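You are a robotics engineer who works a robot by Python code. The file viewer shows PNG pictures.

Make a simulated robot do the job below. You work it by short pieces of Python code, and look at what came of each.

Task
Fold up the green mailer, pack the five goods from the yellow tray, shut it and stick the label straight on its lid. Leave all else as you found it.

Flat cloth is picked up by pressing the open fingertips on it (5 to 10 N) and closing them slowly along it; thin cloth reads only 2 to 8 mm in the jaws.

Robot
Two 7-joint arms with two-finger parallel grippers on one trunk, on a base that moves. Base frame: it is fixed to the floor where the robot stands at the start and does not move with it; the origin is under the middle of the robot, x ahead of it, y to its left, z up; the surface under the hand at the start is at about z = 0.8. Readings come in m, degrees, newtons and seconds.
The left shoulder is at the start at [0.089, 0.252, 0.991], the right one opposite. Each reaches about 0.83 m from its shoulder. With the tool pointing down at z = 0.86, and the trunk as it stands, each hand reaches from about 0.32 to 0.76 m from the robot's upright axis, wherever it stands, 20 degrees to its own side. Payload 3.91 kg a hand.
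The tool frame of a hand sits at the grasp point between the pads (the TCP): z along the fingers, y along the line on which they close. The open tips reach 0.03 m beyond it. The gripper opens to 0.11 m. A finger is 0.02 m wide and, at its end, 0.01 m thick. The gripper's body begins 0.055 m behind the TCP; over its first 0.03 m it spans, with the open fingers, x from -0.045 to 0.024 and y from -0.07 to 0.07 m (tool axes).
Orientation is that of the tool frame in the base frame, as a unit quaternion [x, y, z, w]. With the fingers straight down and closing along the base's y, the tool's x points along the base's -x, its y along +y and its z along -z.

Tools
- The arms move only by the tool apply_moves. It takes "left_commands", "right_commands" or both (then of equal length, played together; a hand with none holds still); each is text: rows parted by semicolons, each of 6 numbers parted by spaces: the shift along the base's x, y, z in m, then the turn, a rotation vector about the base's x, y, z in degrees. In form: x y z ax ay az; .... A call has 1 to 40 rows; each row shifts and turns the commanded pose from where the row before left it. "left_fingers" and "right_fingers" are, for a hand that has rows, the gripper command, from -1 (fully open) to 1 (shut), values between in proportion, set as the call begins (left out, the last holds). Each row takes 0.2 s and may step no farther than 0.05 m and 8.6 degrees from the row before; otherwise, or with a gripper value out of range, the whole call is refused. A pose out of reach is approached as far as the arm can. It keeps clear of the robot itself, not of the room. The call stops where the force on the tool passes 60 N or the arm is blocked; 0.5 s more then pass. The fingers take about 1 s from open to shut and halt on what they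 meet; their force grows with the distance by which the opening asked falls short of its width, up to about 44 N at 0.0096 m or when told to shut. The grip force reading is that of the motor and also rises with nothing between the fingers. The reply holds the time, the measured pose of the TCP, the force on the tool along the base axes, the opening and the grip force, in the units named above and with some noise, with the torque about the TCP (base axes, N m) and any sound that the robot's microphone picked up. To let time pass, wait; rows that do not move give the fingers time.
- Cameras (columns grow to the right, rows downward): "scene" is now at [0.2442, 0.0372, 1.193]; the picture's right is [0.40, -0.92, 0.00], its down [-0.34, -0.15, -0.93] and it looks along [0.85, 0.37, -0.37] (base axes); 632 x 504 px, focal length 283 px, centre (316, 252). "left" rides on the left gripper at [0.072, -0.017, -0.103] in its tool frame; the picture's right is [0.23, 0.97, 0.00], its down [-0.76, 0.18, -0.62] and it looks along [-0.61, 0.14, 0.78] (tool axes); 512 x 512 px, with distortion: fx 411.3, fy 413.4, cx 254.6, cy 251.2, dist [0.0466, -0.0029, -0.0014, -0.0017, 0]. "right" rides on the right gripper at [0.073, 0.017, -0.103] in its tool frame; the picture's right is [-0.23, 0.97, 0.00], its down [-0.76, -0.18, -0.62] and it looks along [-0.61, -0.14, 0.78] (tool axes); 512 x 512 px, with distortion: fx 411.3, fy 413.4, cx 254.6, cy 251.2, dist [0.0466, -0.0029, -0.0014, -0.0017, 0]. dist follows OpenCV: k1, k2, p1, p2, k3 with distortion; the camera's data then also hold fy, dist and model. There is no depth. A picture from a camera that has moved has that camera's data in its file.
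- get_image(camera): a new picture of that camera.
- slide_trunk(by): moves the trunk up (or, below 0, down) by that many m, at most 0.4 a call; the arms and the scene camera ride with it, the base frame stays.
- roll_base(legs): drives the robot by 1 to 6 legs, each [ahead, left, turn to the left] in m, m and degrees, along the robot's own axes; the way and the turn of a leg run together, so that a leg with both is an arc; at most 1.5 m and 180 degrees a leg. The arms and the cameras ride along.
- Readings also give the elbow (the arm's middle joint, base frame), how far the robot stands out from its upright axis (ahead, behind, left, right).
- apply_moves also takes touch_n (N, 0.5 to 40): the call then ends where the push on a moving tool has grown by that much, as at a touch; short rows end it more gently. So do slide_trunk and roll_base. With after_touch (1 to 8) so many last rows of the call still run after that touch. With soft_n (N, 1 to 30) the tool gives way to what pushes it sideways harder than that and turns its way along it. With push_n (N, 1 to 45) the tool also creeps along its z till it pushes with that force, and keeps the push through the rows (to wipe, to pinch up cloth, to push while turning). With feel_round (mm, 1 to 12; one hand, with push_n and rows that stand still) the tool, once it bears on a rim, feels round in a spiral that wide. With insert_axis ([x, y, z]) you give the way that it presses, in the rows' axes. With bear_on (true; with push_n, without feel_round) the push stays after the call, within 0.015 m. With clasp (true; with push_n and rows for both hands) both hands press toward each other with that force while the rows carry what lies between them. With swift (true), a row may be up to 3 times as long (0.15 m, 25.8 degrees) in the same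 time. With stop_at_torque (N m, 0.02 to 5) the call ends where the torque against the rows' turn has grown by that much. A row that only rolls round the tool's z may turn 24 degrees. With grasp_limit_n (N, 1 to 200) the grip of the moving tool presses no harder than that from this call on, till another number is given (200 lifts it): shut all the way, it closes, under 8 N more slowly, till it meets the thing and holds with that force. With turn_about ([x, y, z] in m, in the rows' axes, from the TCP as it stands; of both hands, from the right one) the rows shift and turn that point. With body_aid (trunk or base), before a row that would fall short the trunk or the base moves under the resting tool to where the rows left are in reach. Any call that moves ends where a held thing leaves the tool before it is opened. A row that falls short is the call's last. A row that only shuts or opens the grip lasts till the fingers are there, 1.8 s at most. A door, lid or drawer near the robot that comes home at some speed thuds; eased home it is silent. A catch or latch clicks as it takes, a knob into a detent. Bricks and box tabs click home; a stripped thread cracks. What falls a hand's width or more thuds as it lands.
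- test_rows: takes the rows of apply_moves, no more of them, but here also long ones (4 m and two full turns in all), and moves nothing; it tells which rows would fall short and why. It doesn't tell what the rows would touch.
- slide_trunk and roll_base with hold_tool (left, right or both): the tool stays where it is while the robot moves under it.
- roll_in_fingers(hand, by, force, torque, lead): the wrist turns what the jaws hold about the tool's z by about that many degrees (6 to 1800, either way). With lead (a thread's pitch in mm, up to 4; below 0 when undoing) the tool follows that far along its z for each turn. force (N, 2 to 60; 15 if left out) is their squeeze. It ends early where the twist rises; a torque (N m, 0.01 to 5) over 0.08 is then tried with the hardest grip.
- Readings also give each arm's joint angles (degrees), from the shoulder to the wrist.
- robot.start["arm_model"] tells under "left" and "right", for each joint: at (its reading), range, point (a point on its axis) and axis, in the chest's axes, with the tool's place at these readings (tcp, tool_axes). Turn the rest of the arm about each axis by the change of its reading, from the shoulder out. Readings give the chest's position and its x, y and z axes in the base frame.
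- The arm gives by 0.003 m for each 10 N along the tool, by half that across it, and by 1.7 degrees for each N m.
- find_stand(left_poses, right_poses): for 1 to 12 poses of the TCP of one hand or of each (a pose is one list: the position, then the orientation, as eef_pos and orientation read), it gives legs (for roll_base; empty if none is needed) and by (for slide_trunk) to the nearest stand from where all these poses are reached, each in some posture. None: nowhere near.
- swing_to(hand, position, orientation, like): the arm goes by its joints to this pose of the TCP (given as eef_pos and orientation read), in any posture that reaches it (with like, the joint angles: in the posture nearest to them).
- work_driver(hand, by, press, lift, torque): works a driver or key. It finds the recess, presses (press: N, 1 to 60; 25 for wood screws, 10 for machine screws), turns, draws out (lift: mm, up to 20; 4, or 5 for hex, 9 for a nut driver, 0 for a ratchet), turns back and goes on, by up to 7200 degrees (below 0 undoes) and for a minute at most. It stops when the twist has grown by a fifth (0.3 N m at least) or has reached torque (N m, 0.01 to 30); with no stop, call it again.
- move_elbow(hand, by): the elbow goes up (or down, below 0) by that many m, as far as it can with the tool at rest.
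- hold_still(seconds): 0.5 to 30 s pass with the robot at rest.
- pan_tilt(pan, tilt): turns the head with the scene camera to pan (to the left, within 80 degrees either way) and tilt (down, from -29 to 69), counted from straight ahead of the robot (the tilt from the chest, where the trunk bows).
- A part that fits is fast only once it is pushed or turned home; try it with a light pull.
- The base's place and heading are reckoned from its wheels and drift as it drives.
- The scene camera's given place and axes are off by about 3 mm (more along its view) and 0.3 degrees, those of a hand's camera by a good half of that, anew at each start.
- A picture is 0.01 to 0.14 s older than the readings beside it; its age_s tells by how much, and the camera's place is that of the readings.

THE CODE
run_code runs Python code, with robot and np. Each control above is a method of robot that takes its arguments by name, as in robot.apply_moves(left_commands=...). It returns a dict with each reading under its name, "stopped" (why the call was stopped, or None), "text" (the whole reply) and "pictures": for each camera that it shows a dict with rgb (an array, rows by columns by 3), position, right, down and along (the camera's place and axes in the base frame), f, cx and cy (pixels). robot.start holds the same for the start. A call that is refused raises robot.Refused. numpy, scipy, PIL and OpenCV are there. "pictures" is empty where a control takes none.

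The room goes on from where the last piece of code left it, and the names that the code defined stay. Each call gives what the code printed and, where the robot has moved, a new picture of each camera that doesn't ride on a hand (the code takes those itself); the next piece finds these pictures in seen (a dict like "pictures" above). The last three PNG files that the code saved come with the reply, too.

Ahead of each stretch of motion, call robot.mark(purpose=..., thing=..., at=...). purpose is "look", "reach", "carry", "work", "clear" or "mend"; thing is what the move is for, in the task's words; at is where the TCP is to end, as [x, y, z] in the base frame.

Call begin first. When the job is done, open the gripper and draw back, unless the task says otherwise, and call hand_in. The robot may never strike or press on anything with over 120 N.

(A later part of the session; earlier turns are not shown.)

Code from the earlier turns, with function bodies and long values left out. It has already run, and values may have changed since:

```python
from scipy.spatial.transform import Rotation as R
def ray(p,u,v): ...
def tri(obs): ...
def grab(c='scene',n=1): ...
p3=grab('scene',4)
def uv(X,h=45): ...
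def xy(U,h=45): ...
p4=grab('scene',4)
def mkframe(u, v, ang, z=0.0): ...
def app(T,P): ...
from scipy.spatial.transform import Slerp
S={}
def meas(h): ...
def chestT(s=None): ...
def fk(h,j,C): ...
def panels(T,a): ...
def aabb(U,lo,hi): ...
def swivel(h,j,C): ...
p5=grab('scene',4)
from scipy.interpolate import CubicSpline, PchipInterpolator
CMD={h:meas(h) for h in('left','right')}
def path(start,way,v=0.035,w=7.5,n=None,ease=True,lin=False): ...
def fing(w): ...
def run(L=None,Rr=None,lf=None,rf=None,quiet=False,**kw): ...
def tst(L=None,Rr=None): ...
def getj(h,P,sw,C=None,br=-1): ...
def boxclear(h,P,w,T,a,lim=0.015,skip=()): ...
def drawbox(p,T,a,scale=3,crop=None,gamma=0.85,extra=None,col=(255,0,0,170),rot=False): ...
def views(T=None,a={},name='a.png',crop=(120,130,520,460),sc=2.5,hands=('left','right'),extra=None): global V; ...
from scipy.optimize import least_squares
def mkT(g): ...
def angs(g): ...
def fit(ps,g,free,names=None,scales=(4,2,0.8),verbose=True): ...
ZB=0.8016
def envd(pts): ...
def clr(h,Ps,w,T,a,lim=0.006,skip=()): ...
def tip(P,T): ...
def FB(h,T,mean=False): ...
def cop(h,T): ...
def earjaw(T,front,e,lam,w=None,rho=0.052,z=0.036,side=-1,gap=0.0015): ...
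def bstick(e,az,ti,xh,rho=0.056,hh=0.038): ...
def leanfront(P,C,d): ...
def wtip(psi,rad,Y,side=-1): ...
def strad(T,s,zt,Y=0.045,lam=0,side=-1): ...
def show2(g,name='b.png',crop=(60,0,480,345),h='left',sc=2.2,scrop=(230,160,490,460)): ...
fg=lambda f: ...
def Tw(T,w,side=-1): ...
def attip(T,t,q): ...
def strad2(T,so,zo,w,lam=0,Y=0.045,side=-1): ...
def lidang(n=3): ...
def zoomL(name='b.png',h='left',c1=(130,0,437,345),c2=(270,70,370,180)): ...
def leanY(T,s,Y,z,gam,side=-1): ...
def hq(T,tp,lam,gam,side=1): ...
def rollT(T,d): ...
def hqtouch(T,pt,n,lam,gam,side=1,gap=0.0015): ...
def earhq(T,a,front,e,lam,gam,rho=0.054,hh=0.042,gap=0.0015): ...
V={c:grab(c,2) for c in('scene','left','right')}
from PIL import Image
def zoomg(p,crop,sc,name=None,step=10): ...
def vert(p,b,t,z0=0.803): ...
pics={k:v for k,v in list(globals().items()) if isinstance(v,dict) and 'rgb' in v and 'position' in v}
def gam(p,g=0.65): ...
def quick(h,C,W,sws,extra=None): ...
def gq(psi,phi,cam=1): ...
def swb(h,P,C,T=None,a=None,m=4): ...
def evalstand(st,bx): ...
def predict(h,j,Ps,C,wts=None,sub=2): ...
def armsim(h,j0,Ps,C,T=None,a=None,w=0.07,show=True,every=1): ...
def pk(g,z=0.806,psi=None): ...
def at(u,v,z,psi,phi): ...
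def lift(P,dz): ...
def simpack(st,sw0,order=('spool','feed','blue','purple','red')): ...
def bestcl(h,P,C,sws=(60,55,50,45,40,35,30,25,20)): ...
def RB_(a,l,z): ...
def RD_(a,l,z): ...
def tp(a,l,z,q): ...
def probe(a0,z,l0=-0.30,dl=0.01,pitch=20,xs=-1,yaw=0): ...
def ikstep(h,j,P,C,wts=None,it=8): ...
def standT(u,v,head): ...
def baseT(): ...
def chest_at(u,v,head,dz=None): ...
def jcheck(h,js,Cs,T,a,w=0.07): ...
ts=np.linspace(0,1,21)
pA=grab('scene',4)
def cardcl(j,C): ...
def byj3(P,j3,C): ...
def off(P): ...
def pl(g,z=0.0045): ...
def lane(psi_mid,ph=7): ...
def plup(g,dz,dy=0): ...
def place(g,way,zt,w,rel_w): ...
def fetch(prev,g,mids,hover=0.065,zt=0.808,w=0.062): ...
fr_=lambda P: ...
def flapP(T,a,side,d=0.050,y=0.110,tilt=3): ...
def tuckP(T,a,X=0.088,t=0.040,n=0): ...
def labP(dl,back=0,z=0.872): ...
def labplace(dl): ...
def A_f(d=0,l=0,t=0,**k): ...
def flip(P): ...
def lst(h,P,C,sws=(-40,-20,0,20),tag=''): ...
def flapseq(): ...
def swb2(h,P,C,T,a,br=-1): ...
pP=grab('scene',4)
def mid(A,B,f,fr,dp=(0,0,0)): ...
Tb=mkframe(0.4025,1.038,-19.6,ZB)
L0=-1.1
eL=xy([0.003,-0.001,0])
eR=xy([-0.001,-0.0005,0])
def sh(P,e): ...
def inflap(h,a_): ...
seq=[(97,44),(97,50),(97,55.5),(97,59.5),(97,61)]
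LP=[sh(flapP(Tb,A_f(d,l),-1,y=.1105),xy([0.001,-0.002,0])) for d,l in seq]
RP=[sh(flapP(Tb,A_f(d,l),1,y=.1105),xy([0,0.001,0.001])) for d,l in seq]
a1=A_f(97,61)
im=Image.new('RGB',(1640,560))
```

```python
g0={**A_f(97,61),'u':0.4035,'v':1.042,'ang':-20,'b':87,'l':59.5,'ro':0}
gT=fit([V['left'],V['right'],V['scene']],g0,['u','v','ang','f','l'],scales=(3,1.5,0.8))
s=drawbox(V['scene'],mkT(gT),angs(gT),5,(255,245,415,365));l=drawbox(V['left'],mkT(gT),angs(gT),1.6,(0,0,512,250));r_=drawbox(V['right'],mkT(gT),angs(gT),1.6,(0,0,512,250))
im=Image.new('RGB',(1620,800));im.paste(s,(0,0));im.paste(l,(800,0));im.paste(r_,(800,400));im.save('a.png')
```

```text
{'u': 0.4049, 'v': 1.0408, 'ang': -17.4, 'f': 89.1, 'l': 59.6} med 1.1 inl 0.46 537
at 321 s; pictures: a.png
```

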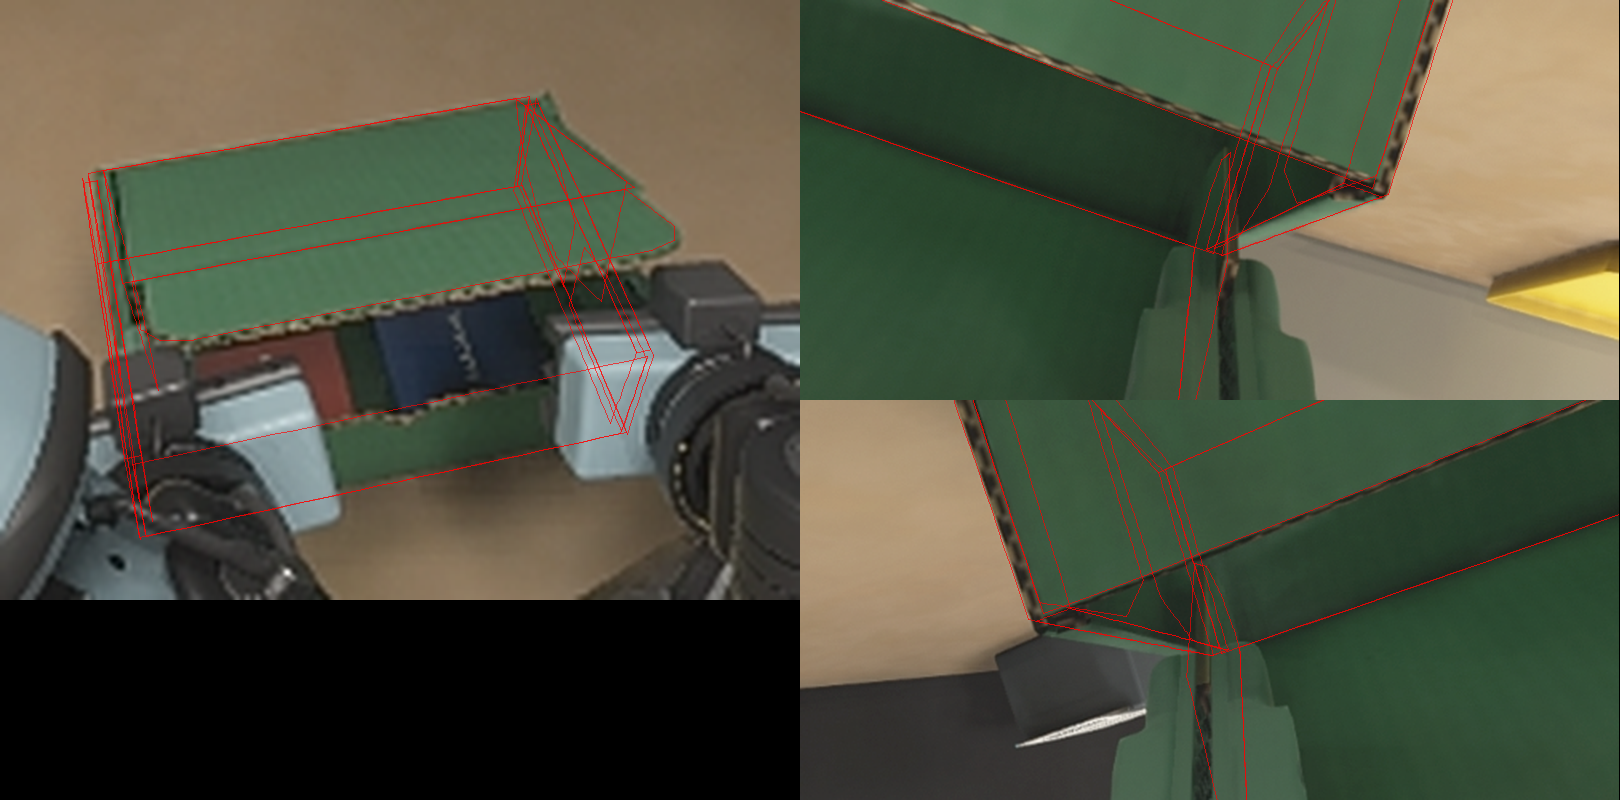

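```python
C=chestT();Tn=mkframe(0.4035,1.0415,-20.2,ZB);aN={**A_f(90,60),'b':86.5,'f':86}
def flapC(side,d,l=61,y=.1105,dx=0,dd=0):
    e=xy([0.001,-0.002,0]) if side<0 else xy([0,0.001,0.001]);P=flapP(Tb,A_f(d,l),side,y=y,d=0.05+dd);return (P[0]+e+Tb[:3,0]*dx,P[1])
Rw=[flapC(1,90,y=.125),flapC(1,90,y=.143,dx=0.002)]
pre=tuckP(Tn,aN,X=0.135)
E1=flapC(1,90,y=.155,dx=0.045)
sl=Slerp([0,1],R.concatenate([E1[1],pre[1]]));print(np.degrees((pre[1]*E1[1].inv()).magnitude()))
tA=tip(E1,Tn);tB=tip(pre,Tn);print(tA,tB)
def tq(t,f): return attip(Tn,np.array(t),sl(f))
way=Rw+[tq(tA+[-.01,0,0],0.04),tq((0.175,0.015,0.14),0.4),tq((0.17,0.003,0.168),0.8),pre]
Ps=path(CMD['right'],way,v=0.04,w=8)
js,_=armsim('right',S['right_joint angles'],Ps,C,Tn,aN,w=0.025);print(np.array(js).round(0))
print(tst(None,Ps))
```

```text
117.91566784366056
[0.1548 0.0062 0.1182] [ 0.135  -0.0002  0.1805]
  n 19 end [  86.   56. -123.   79. -163.  -74.  167.] sw 33 {'Apots': '65@13', 'Abons': '3@14', 'Hwood': '66@13', 'Hgrey': '45@9', 'Hkables': '34@8', 'Hpots': '69@13', 'Hbons': '28@13', 'Hbox': '7@0', 'Fbox': '9@0', 'mar': '1@11'}
[[  45.   51.  -79.  124.  -15.  -70.   88.]
 [  45.   54.  -80.  130.  -15.  -72.   87.]
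 [  43.   63.  -81.  132.  -21.  -63.   89.]
 [  42.   67.  -81.  131.  -27.  -54.   92.]
 [  41.   70.  -81.  128.  -37.  -46.   96.]
 [  40.   73.  -80.  125.  -49.  -38.  103.]
 [  38.   74.  -78.  121.  -66.  -32.  115.]
 [  37.   75.  -76.  116.  -86.  -29.  130.]
 [  39.   75.  -78.  112. -106.  -29.  146.]
 [  43.   74.  -81.  108. -122.  -32.  158.]
 [  46.   74.  -84.  104. -135.  -37.  167.]
 [  55.   73.  -92.  100. -142.  -43.  171.]
 [  67.   71. -106.   96. -145.  -50.  171.]
 [  75.   68. -114.   92. -149.  -57.  171.]
 [  79.   66. -118.   88. -153.  -63.  171.]
 [  80.   64. -119.   84. -157.  -67.  171.]
 [  82.   61. -119.   82. -161.  -70.  170.]
 [  84.   58. -121.   80. -163.  -73.  169.]
 [  86.   56. -123.   79. -163.  -74.  167.]]
every row is in reach
at 321 s; pictures: scene
```

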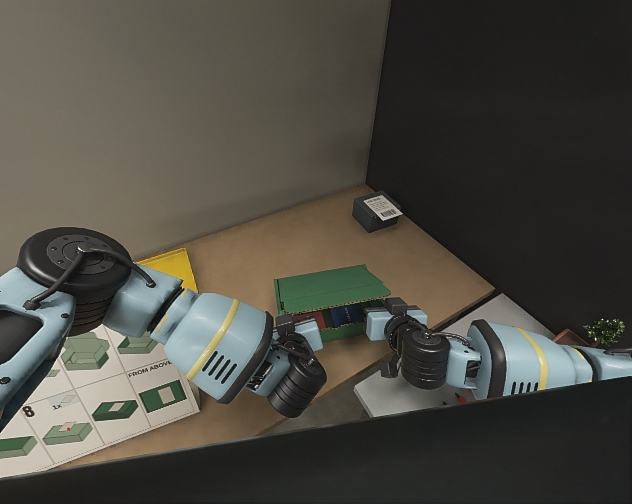

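```python
Ps=path(CMD['right'],Rw+[flapC(1,90,y=.158,dx=0.03)],v=0.03)
js,_=armsim('right',S['right_joint angles'],Ps,C,Tn,aN,w=0.025);j1=js[-1]
for X in(0.135,):
  for sw in(-30,-20,-10,0,10,20):
    j2=getj('right',tuckP(Tn,aN,X=X),sw,C,br=1);print(sw,j2.round(0));jcheck('right',[j1+(j2-j1)*t for t in ts],[C]*21,Tn,aN,0.025)
j2=getj('right',pre,-10,C,br=1)
for t in ts[::2]:
    j=j1+(j2-j1)*t;p_,r_,Pj,_=fk('right',j,C);print(tip((p_,R.from_matrix(r_)),Tn).round(3),uv(Pj[5]).round(3),uv(Pj[3]).round(3))
pN=grab('scene',3)
def box_edges(a,b):
    (x0,y0,z0),(x1,y1,z1)=a,b;return [xy(np.array([[x0,y0,z],[x1,y0,z],[x1,y1,z],[x0,y1,z]])) for z in(z0,z1)]+[xy(np.array([[x0,y1,z0],[x1,y1,z0],[x1,y1,z1],[x0,y1,z1]]))]
drawbox(pP if 0 else grab('scene',1) if 0 else pA,None,{},3,(432,280,632,420),extra=box_edges((.79,.6,.8),(.885,.785,.99))).save('a.png')
```

```text
n 5 end [ 44.  60. -80. 133. -15. -70.  88.] sw -7 {'Hbox': '5@0', 'Fbox': '8@0', 'mar': '11@4'}
-30 [ 28.  45. -25.  79. -41.  83.  28.]
right {'Apots': '87@20', 'Abons': '19@20', 'Hkables': '79@0', 'Hbons': '90@20', 'Abox': '56@7', 'Hbox': '0@4'}
-20 [ 33.  50. -36.  79. -32.  79.  22.]
right {'Abons': '14@20', 'Hwood': '82@8', 'Hgrey': '81@7', 'Hkables': '79@1', 'Hbons': '90@20', 'Abox': '63@7', 'Hbox': '0@10'}
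-10 [ 40.  55. -50.  79. -24.  75.  16.]
right {'Abons': '11@20', 'Hwood': '71@11', 'Hgrey': '70@8', 'Hkables': '77@1', 'Hbons': '90@20', 'Abox': '69@7', 'Hbox': '0@6'}
0 [ 49.  58. -65.  79. -14.  73.  10.]
right {'Abons': '12@20', 'Hwood': '60@11', 'Hgrey': '60@11', 'Hkables': '73@2', 'Hbons': '90@20', 'Abox': '74@7', 'Hbox': '0@11'}
10 [ 60.  60. -83.  79.  -5.  72.   3.]
right {'Awall': '88@20', 'Abons': '17@20', 'Hwood': '50@12', 'Hgrey': '49@10', 'Hkables': '67@3', 'Hbons': '90@20', 'Abox': '78@7', 'Hbox': '0@14'}
20 [  73.   59. -101.   79.    5.   72.   -4.]
right {'Awall': '85@20', 'Abons': '24@20', 'Hwood': '41@13', 'Hgrey': '39@11', 'Hkables': '59@5', 'Hbons': '90@20', 'Abox': '79@7', 'Hbox': '0@11'}
[0.14  0.004 0.12 ] [0.473 0.818 1.034] [0.695 0.616 1.102]
[0.117 0.032 0.12 ] [0.493 0.839 1.023] [0.694 0.618 1.1  ]
[0.097 0.053 0.122] [0.515 0.857 1.015] [0.693 0.62  1.098]
[0.082 0.068 0.127] [0.539 0.874 1.007] [0.692 0.622 1.096]
[0.072 0.076 0.134] [0.565 0.889 1.001] [0.691 0.623 1.094]
[0.067 0.077 0.141] [0.592 0.901 0.997] [0.69  0.625 1.092]
[0.069 0.072 0.148] [0.62  0.911 0.993] [0.689 0.627 1.091]
[0.076 0.061 0.156] [0.649 0.918 0.99 ] [0.688 0.628 1.089]
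[0.09  0.045 0.164] [0.678 0.921 0.987] [0.687 0.629 1.087]
[0.109 0.024 0.172] [0.708 0.922 0.985] [0.686 0.631 1.085]
[ 0.135 -0.     0.18 ] [0.737 0.919 0.982] [0.685 0.632 1.083]
at 321 s; pictures: a.png
```

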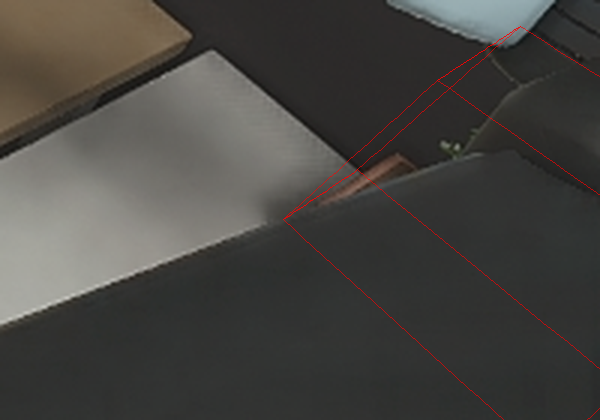

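```python
def zg(p,crop,sc): 
    q=dict(p);q['rgb']=np.array(gam(p,0.6));return zoomg(q,crop,sc)
im=Image.new('RGB',(1640,1200))
im.paste(zg(p4,(520,270,632,380),5),(0,0));im.paste(zg(p5,(532,310,632,430),5),(570,0));im.paste(zg(pN,(540,300,632,380),6),(1080,0))
im.paste(zg(p3,(455,200,632,340),4.2),(0,605));im.paste(zg(pics['start_right'],(0,0,512,345),1.7),(760,605));im.save('a.png')
```

```text
at 321 s; pictures: a.png
```

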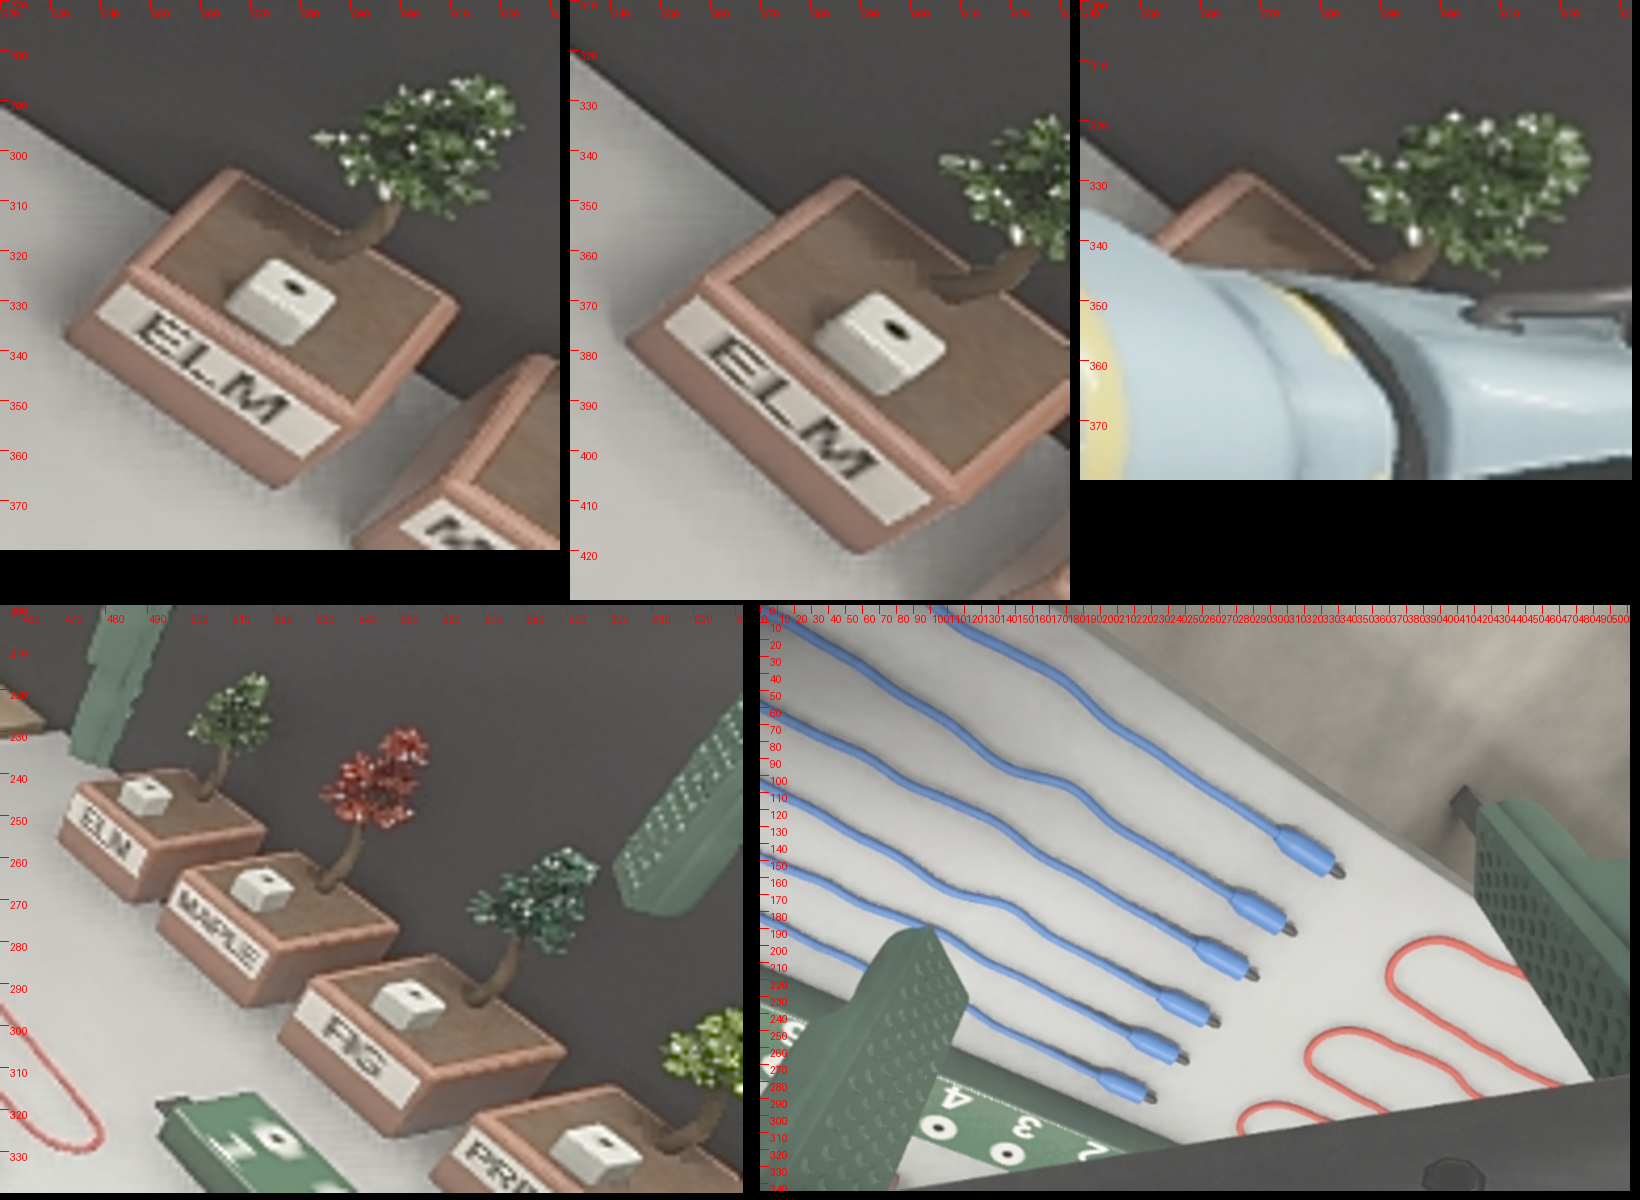

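```python
for n,o in dict(top=[(p4,618,290),(p3,515.5,218),(pN,620,323)],leftleaf=[(p4,583,297),(p3,500.5,231),(pN,584,326),(p5,606.5,342)],crown=[(p4,602,299),(p3,510,227),(pN,604,332)],potFL=[(p4,546,324.5),(p3,473,245),(p5,560,367)],potBL=[(p4,567,303.5),(pN,567,328.5),(p5,587,345.5),(p3,496,238.5)],maple_top=[(p3,551,232)]*1).items():
    if len(o)>1: X,e=tri(o);print(n,uv(X).round(3),e)
o,d=ray(p3,551,232);o=uv(o);d=uv(d);print(o+d*(0.86-o[0])/d[0])
```

```text
top [0.832 0.736 0.969] [array([ 0.1, -0.8]), array([ 0.4, -0.2]), array([-1.1,  1.1])]
leftleaf [0.836 0.764 0.91 ] [array([-0.6,  1. ]), array([ 2.1, -1.5]), array([-1.3,  1. ]), array([-1.8,  0.1])]
crown [0.831 0.74  0.934] [array([1. , 0.4]), array([ 0.1, -0.1]), array([-1.1, -0.5])]
potFL [0.763 0.776 0.857] [array([-0.3,  0.9]), array([ 1.7, -1.1]), array([-2.7,  0.7])]
potBL [0.846 0.777 0.87 ] [array([-0.8,  0.3]), array([-0.6,  1.1]), array([-1.2,  0.1]), array([ 1.5, -1. ])]
[0.86   0.6438 0.9706]
at 321 s; pictures: none, as the robot has not moved
```

```python
envd_old=envd
def envd(pts):
    d=envd_old(pts);U=uv(pts)
    d['bons']=np.sqrt((U[:,0]-.831)**2+(U[:,2]-.94)**2+np.maximum(U[:,1]-.74,0)**2)-.042
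    d['pots']=aabb(U,(.755,-.3,.8),(.88,.785,.87));return d
def solve4(h,j,tipw,C,sw):
    def res(x):
        jj=np.r_[x,j[4:]];p_,r_,_,_=fk(h,jj,C);return np.r_[(p_+r_[:,2]*0.03-tipw)*100,(swivel(h,jj,C)-sw)*0.1]
    return np.r_[least_squares(res,j[:4]).x,j[4:]]
Ps0=path(CMD['right'],Rw,n=2);j1=predict('right',S['right_joint angles'],Ps0,C)[-1];t1=tip(Ps0[-1],Tn)
j2=getj('right',pre,5,C,br=1);t2=tip(pre,Tn);print(j1.round(0),j2.round(0),t1,t2)
tw=PchipInterpolator([0,.14,.35,.65,1],[t1,t1+[.022,-.012,.007],(0.160,-0.002,0.135),(0.158,-0.004,0.165),t2])
sw1=swivel('right',j1,C);Q=[];j=j1.copy();ss=np.linspace(0,1,41)[1:]
for s_ in ss:
    e=np.clip((s_-0.05)/0.95,0,1);j[4:]=j1[4:]+(j2-j1)[4:]*e;j=solve4('right',j,app(Tn,tw(s_)),C,sw1+(5-sw1)*s_);p_,r_,_,_=fk('right',j,C);Q.append((p_,R.from_matrix(r_)))
Q[-1]=pre
RT=path(CMD['right'],Rw+Q[3::4],v=0.035,w=8)
js,_=armsim('right',S['right_joint angles'],RT,C,Tn,aN,w=0.025);print(np.array(js).round(0));print(tst(None,RT))
for k in range(3):
    dq=R.from_rotvec(np.random.randn(3)*0.03);print(predict('right',S['right_joint angles'],[(p_,dq*q) for p_,q in RT],C)[-1].round(0))
```

```text
[ 45.  54. -80. 130. -15. -72.  87.] [ 55.  59. -74.  79. -10.  73.   6.] [0.1117 0.0158 0.1115] [ 0.135  -0.0002  0.1805]
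  n 19 end [  86.   56. -123.   79. -163.  -74.  167.] sw 33 {'Abons': '59@14', 'Hkables': '62@8', 'Hbox': '6@0', 'Fbox': '9@0', 'mar': '1@11'}
[[  45.   51.  -79.  124.  -15.  -70.   88.]
 [  45.   54.  -80.  130.  -15.  -72.   87.]
 [  45.   63.  -81.  133.  -16.  -61.   87.]
 [  45.   69.  -81.  132.  -21.  -49.   88.]
 [  43.   74.  -80.  130.  -29.  -39.   91.]
 [  42.   76.  -79.  128.  -39.  -31.   96.]
 [  39.   78.  -76.  126.  -53.  -24.  105.]
 [  36.   78.  -73.  123.  -73.  -20.  119.]
 [  36.   79.  -71.  120.  -99.  -18.  139.]
 [  40.   79.  -75.  117. -122.  -21.  158.]
 [  46.   78.  -80.  113. -138.  -25.  170.]
 [  65.   77. -100.  109. -143.  -33.  171.]
 [  78.   74. -114.  105. -146.  -40.  171.]
 [  84.   71. -121.  101. -150.  -46.  171.]
 [  86.   68. -123.   96. -154.  -53.  171.]
 [  86.   65. -123.   91. -158.  -59.  171.]
 [  86.   61. -122.   86. -161.  -66.  170.]
 [  86.   58. -122.   81. -163.  -71.  169.]
 [  86.   56. -123.   79. -163.  -74.  167.]]
every row is in reach
[  86.   57. -122.   79. -163.  -74.  166.]
[  90.   55. -128.   79. -161.  -74.  167.]
[  87.   57. -124.   81. -161.  -72.  168.]
at 321 s; pictures: scene
```

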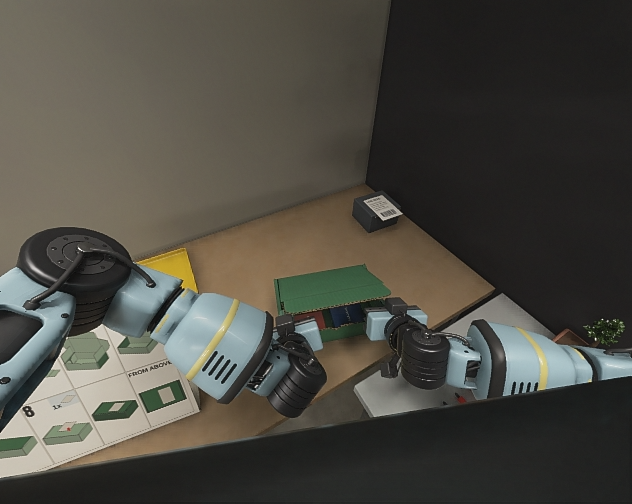

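```python
def jac(h,j,C):
    p,r_,Pj,X=fk(h,j,C);t=p+r_[:,2]*0.03;return np.r_[np.cross(X,t-Pj).T,X.T],t
def design(j1,j5e,j6e,j7e,N=60):
    j=j1.copy();out=[];sg=np.linspace(0,1,N+1);j6=j1[5]+(j6e-j1[5])*sg;w=np.minimum(1,(j6/50)**2);w=np.cumsum(w[1:])/w[1:].sum()
    for k in range(N):
        J,t=jac('right',j,C);nv=np.linalg.svd(J)[2][-1];d=np.zeros(7)
        d[4]=j1[4]+(j5e-j1[4])*w[k]-j[4];d[5]=j6[k+1]-j[5];d[6]=j1[6]+(j7e-j1[6])*w[k]-j[6];d=np.radians(d)
        A=np.r_[J[:3,:4]*10,[nv[:4]],[np.zeros(4)]];b=np.r_[(app(Tn,tw(sg[k+1]))-t-J[:3,4:]@d[4:])*10,-nv[4:]@d[4:],0]
        d[:4]=np.linalg.solve(A.T@A+1e-3*np.eye(4),A.T@b);j=j+np.degrees(d);out.append(j.copy())
    return out
def endres(x):
    j=design(j1,*x,N=24)[-1];return (R.from_matrix(fk('right',j,C)[1])*pre[1].inv()).as_rotvec()
sol=least_squares(endres,[-15,74,10]);print(sol.x,sol.cost)
JJ=design(j1,*sol.x);print(np.array([np.r_[j,swivel('right',j,C)] for j in JJ[5::6]]).round(0))
Q=[(lambda f:(f[0],R.from_matrix(f[1])))(fk('right',j,C)) for j in JJ];Q[-1]=pre
RT=path(CMD['right'],Rw+Q[3::4],v=0.035,w=8)
js,_=armsim('right',S['right_joint angles'],RT,C,Tn,aN,w=0.025);print(np.array(js).round(0));print(tst(None,RT))
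for k in range(4):
    dq=R.from_rotvec(np.random.randn(3)*0.02);print(predict('right',S['right_joint angles'],[(p_,dq*q) for p_,q in RT],C)[-1].round(0))
```

```text
[-8.4446 72.5245  5.5804] 1.4106245766463693e-14
[[ 50.  63. -85. 132. -14. -58.  72.  -0.]
 [ 54.  71. -89. 131. -13. -43.  58.   8.]
 [ 57.  77. -90. 129. -12. -29.  50.  13.]
 [ 59.  80. -90. 126. -12. -14.  48.  16.]
 [ 61.  81. -89. 122. -12.   0.  47.  17.]
 [ 62.  80. -88. 116. -12.  15.  47.  16.]
 [ 62.  78. -87. 109. -12.  29.  44.  15.]
 [ 62.  73. -84. 100. -11.  44.  35.  14.]
 [ 60.  67. -81.  90. -10.  58.  21.  11.]
 [ 57.  59. -78.  79.  -8.  73.   6.   7.]]
  n 24 end [ 57.  59. -77.  79.  -8.  72.   5.] sw 7 {'Abons': '49@23', 'Hbox': '6@0', 'Fbox': '9@0', 'mar': '12@5'}
[[ 45.  51. -79. 124. -15. -70.  89.]
 [ 45.  53. -80. 129. -15. -72.  87.]
 [ 45.  56. -81. 131. -15. -70.  85.]
 [ 47.  59. -83. 131. -15. -65.  79.]
 [ 49.  62. -84. 132. -14. -60.  74.]
 [ 50.  65. -86. 132. -14. -55.  69.]
 [ 52.  67. -87. 132. -13. -50.  64.]
 [ 54.  70. -88. 132. -13. -45.  59.]
 [ 56.  73. -89. 131. -12. -38.  54.]
 [ 57.  77. -90. 129. -12. -28.  51.]
 [ 59.  79. -90. 127. -12. -18.  48.]
 [ 60.  80. -90. 124. -12.  -7.  48.]
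 [ 61.  81. -89. 120. -12.   3.  47.]
 [ 62.  80. -88. 116. -12.  14.  47.]
 [ 62.  79. -87. 112. -12.  23.  45.]
 [ 62.  77. -86. 107. -12.  32.  43.]
 [ 62.  75. -85. 103. -11.  39.  38.]
 [ 61.  73. -84.  99. -11.  45.  33.]
 [ 61.  70. -83.  95. -10.  51.  28.]
 [ 60.  68. -81.  92. -10.  56.  23.]
 [ 59.  65. -80.  88. -10.  62.  17.]
 [ 58.  63. -79.  84.  -8.  67.  11.]
 [ 57.  60. -78.  81.  -8.  70.   7.]
 [ 57.  59. -77.  79.  -8.  72.   5.]]
every row is in reach
[ 62.  59. -85.  78.  -4.  74.   3.]
[  73.   60. -102.   80.    4.   71.   -3.]
[ 62.  60. -86.  80.  -2.  71.   3.]
[ 56.  60. -76.  80.  -9.  71.   5.]
at 321 s; pictures: scene
```

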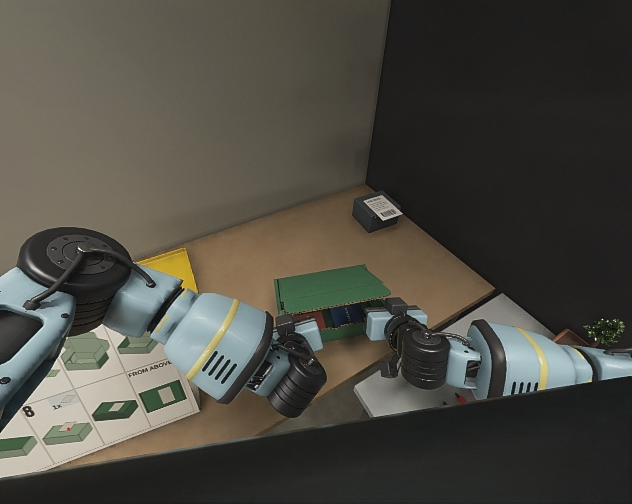

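```python
for sg_ in(1,-1): print(sg_,tst(None,RT+[(pre[0],pre[1]*R.from_euler('z',sg_*k*20,degrees=True)) for k in range(1,8)])[:200])
print([(i,x) for i,x in clr('right',RT,0.025,Tn,aN,0.016,('dR',))])
tseq=[(60,0)]+[(60,t) for t in np.arange(8,101,8)]+[(l,101) for l in(64,68,72,75)]
TS=[tuckP(Tn,{**aN,'l':l,'t':t}) for l,t in tseq]
js2,_=armsim('right',js[-1],TS,C,w=0.003)
for (l,t),P in list(zip(tseq,TS))[-7:]:
    a_={**aN,'l':l,'t':t};K=np.linalg.inv(Tn)@panels(Tn,a_)['tuck'][0];print(l,t,'tuck tip',app(K,[0,.066,0]).round(4),boxclear('right',P,0.003,Tn,a_,0.012,('tuck',)))
```

```text
1 every row is in reach
-1 every row is in reach
[(0, ['body-tuck 6', 'fm-wR 14', 'fm-sR 14', 'fm-iR 15']), (1, ['body-tuck 10'])]
  n 17 end [  40.   41.  -55.   62.  -28.   78. -109.] sw -14 {'Awood': '29@16', 'Agrey': '29@16', 'Akables': '53@16', 'Apots': '51@16', 'Abons': '60@8', 'Hwood': '30@16', 'Hgrey': '29@16', 'mar': '37@16'}
60 80 tuck tip [ 0.     -0.0122  0.1105] ['fp-dR 12']
60 88 tuck tip [ 0.     -0.0051  0.1047] ['fp-dR 8']
60 96 tuck tip [0.     0.0027 0.0999] ['fp-dR 3']
64 101 tuck tip [0.     0.0066 0.0866] ['fp-dR 1']
68 101 tuck tip [0.     0.006  0.0757] ['fp-dR 1']
72 101 tuck tip [0.     0.0062 0.0648] ['fm-front 10', 'fp-efR 7', 'fm-efR 10', 'fp-dR 1', 'fp-wR 5', 'fm-wR 8', 'fp-sR 5', 'fm-sR 8', 'fp-iR 5', 'fm-iR 8']
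75 101 tuck tip [0.     0.0069 0.0566] ['fm-front 2', 'fp-efR 0', 'fm-efR 2', 'fp-dR 1', 'fp-wR 2', 'fm-wR 2', 'fp-sR 1', 'fm-sR 0', 'fp-iR 0', 'fm-iR 0']
at 321 s; pictures: scene
```

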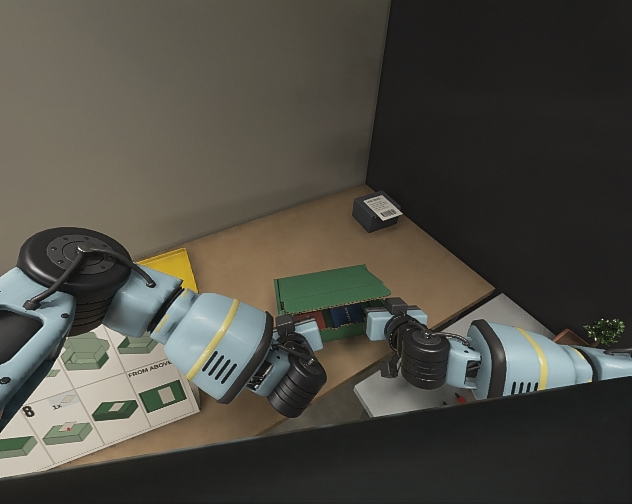

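```python
r=run([flapC(-1,93),flapC(-1,90.5)],[flapC(1,93),flapC(1,90.5)])
robot.mark(purpose='reach',thing='tuck flap of the green mailer lid',at=[float(x) for x in TS[0][0]])
r=run(None,[CMD['right']],rf=fing(0.020),quiet=True);assert S['right_gripper_width']>0.015
RT=path(CMD['right'],Rw+Q[3::4],v=0.035,w=8)
js,wo=armsim('right',S['right_joint angles'],RT,C,Tn,aN,w=0.022);assert js[-1][5]>0
assert tst(None,RT+[(pre[0],pre[1]*R.from_euler('z',k*20,degrees=True)) for k in range(1,8)]).startswith('every') and tst(None,RT+[(pre[0],pre[1]*R.from_euler('z',-k*20,degrees=True)) for k in range(1,8)]).startswith('every')
r=run(None,RT,rf=fing(0.024))
views(Tn,aN,'a.png',crop=(240,220,480,400),sc=4)
```

```text
t=321.9 stopped=None
 l [0.3056 1.0908 0.9107] dcmd [-0.9  0.6  1.3] 0.3deg F(uv) [-0.7 -0.   4.4] T(uv) [-0.01  0.18  0.14] w 0.0018 ff 44.4 | j [  90.    2. -129.  108.   17.  -94.  134.] sw 20 card 0.097
 r [0.5105 1.0189 0.9102] dcmd [-1.5 -0.8 -0.2] 0.4deg F(uv) [ 0.8 -2.2 -0.8] T(uv) [ 0.34 -0.04  0.12] w 0.0018 ff 44.1 | j [ 45.  51. -80. 123. -16. -68.  88.] sw -13 bons 0.092
 EXTRA: left joints allow a turn about the tool's z of: [320.0, -120.0] | right joints allow a turn about the tool's z of: [170.0, -300.0] chest z 1.258
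  n 22 end [ 57.  59. -78.  79.  -8.  72.   5.] sw 7 {'Abons': '49@21', 'Hbox': '8@0', 'Fbox': '11@0', 'mar': '12@5'}
t=327.3 stopped=None
 l [0.3051 1.0906 0.9095] dcmd [-1.4  0.4  0.1] 0.5deg F(uv) [ 0.1 -0.4  2. ] T(uv) [0.25 0.02 0.07] w 0.0018 ff 44.3 | j [  90.    2. -130.  108.   17.  -94.  134.] sw 21 card 0.097
 r [0.5602 0.9847 0.9814] dcmd [ 1.9  0.3 -0.7] 0.3deg F(uv) [ 0.4 -0.1  0.5] T(uv) [ 0.01  0.   -0.01] w 0.0236 ff 0.0 | j [ 54.  59. -74.  79. -10.  73.   6.] sw 5 bons 0.047
 EXTRA: right joints allow a turn about the tool's z of: [190.0, -210.0] chest z 1.258
at 327 s; pictures: scene, a.png
```

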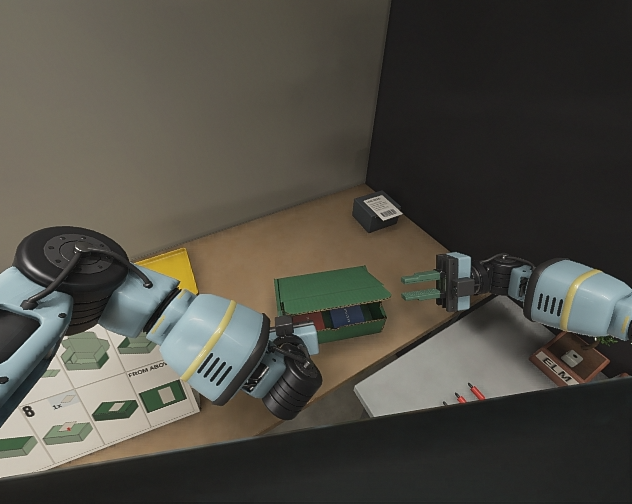

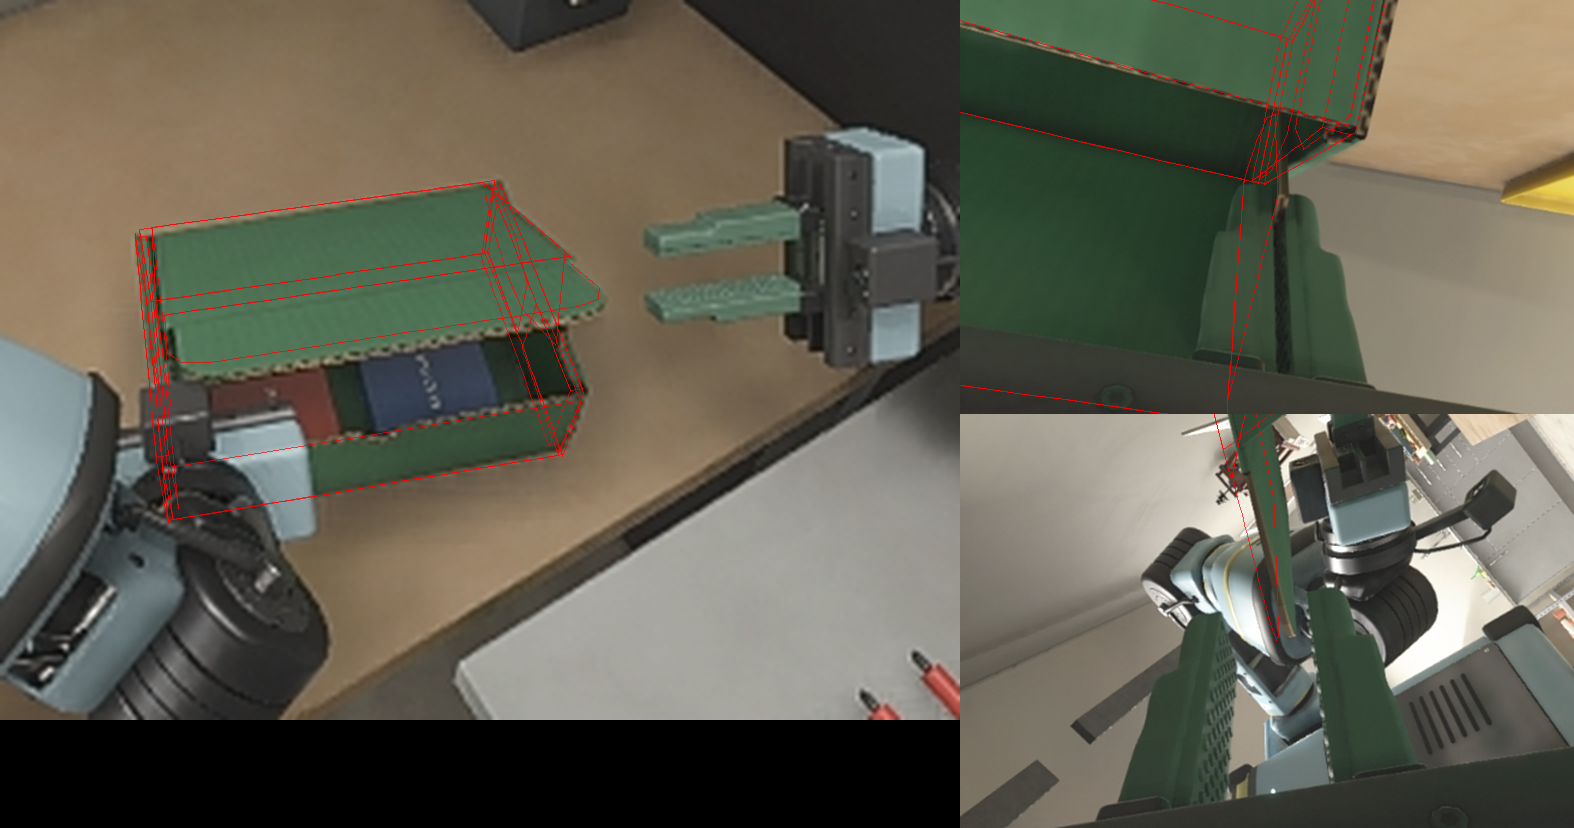

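```python
g0={**aN,'u':0.4035,'v':1.041,'ang':-19.7,'l':61.3,'ro':0}
gT=fit([V['right'],V['scene'],V['left']],g0,['u','v','ang','l','f'],scales=(2,1.2,0.8))
def show3(g,name='a.png',rc=(130,0,400,270),lc=(120,0,420,220),sc=(260,250,410,355)):
    s=drawbox(V['scene'],mkT(g),angs(g),5.5,sc);l=drawbox(V['left'],mkT(g),angs(g),2.2,lc);r_=drawbox(V['right'],mkT(g),angs(g),3,rc)
    im=Image.new('RGB',(s.width+r_.width,max(r_.height,s.height+l.height)));im.paste(s,(0,0));im.paste(l,(0,s.height));im.paste(r_,(s.width,0));im.save(name)
show3(gT)
```

```text
{'u': 0.4057, 'v': 1.0381, 'ang': -18.7, 'l': 61.6, 'f': 88.1} med 0.72 inl 0.61 561
at 327 s; pictures: a.png
```

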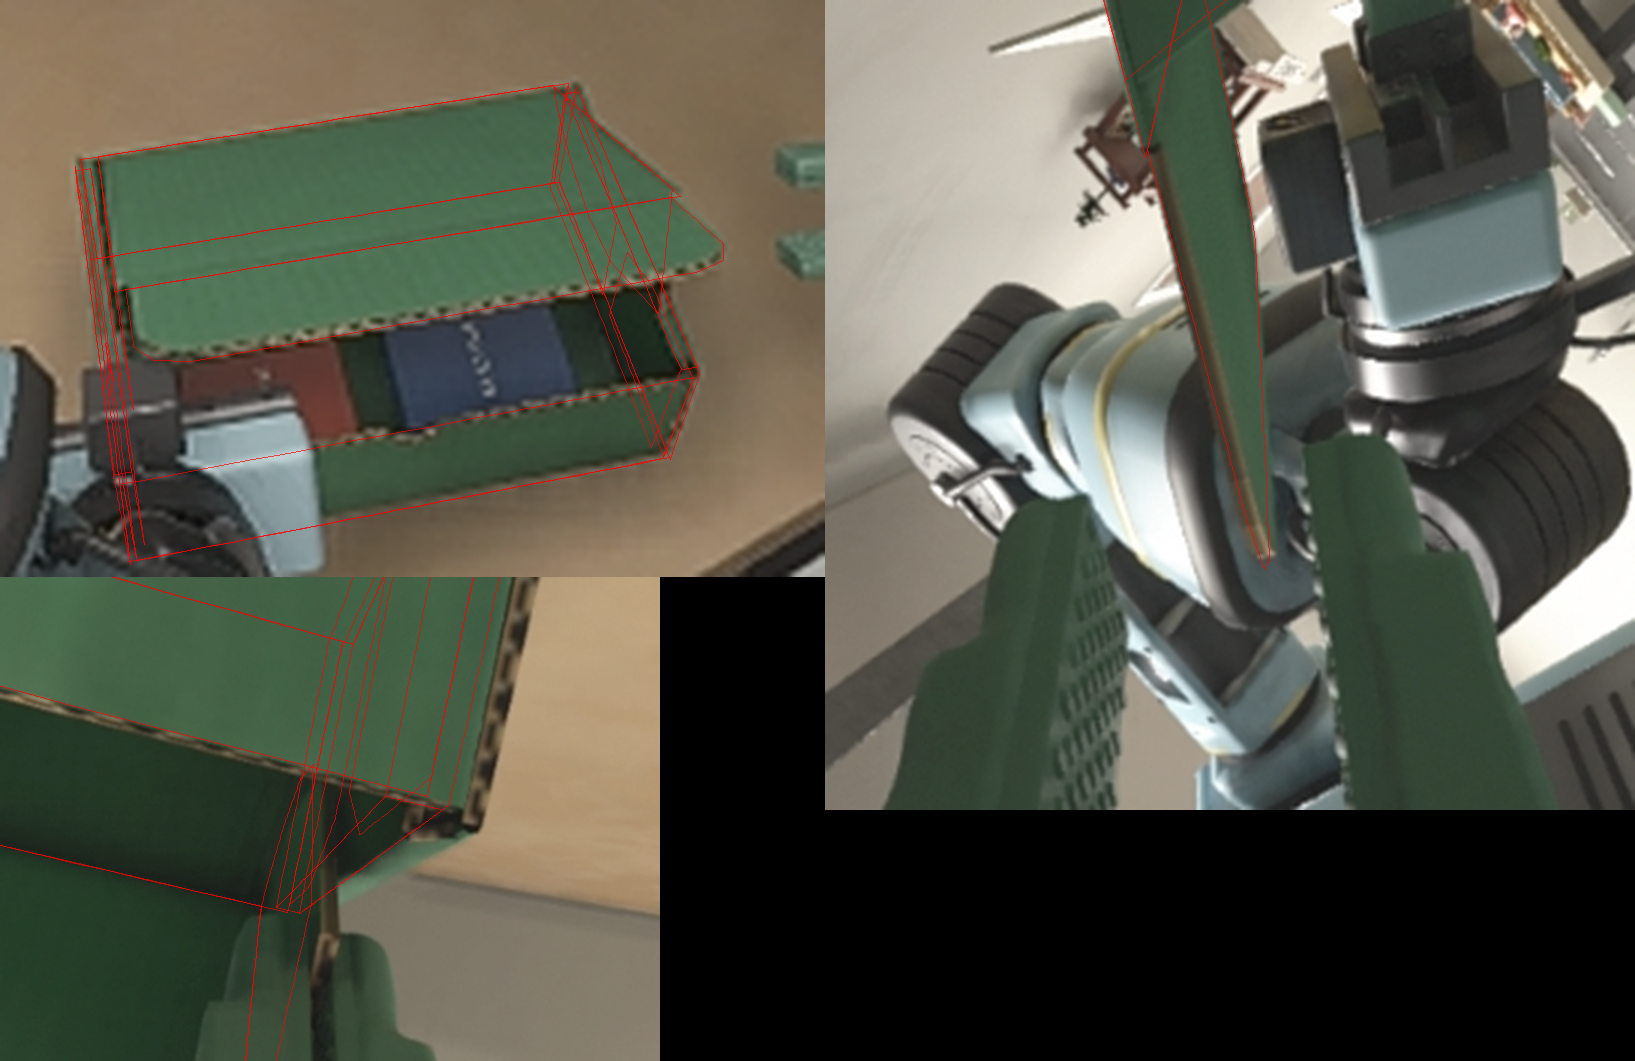

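```python
Tn=mkframe(0.4040,1.0388,-19.1,ZB);aN={**A_f(89,61.9),'b':86.5,'f':87}
Pt=tuckP(Tn,aN,X=0.088,t=0.038)
Ps=[tuckP(Tn,aN,X=X,t=0.038) for X in(.125,.108,.094,.088)]
r=run(None,Ps,rf=fing(0.018))
K=panels(Tn,aN)['tuck'][0];print(tip(meas('right'),K))
views(Tn,aN,'a.png',crop=(240,220,480,400),sc=4)
drawbox(V['right'],Tn,aN,3,(130,0,400,345)).save('b.png')
```

```text
t=328.5 stopped=None
 l [0.3051 1.0906 0.9095] dcmd [-1.4  0.4  0.1] 0.5deg F(uv) [-1.   0.1  3.1] T(uv) [0.24 0.06 0.05] w 0.0018 ff 44.1 | j [  90.    2. -130.  108.   17.  -94.  134.] sw 21 card 0.097
 r [0.5143 0.9984 0.9744] dcmd [-0.5  0.1 -1.2] 0.4deg F(uv) [ 0.8  0.9 -1.1] T(uv) [ 0.01  0.   -0.01] w 0.0176 ff 0.1 | j [ 54.  56. -74.  83. -12.  66.   5.] sw 2 bons 0.070
 EXTRA: right joints allow a turn about the tool's z of: [200.0, -210.0] chest z 1.258
[0.0875 0.0373 0.001 ]
at 329 s; pictures: scene, a.png, b.png
```

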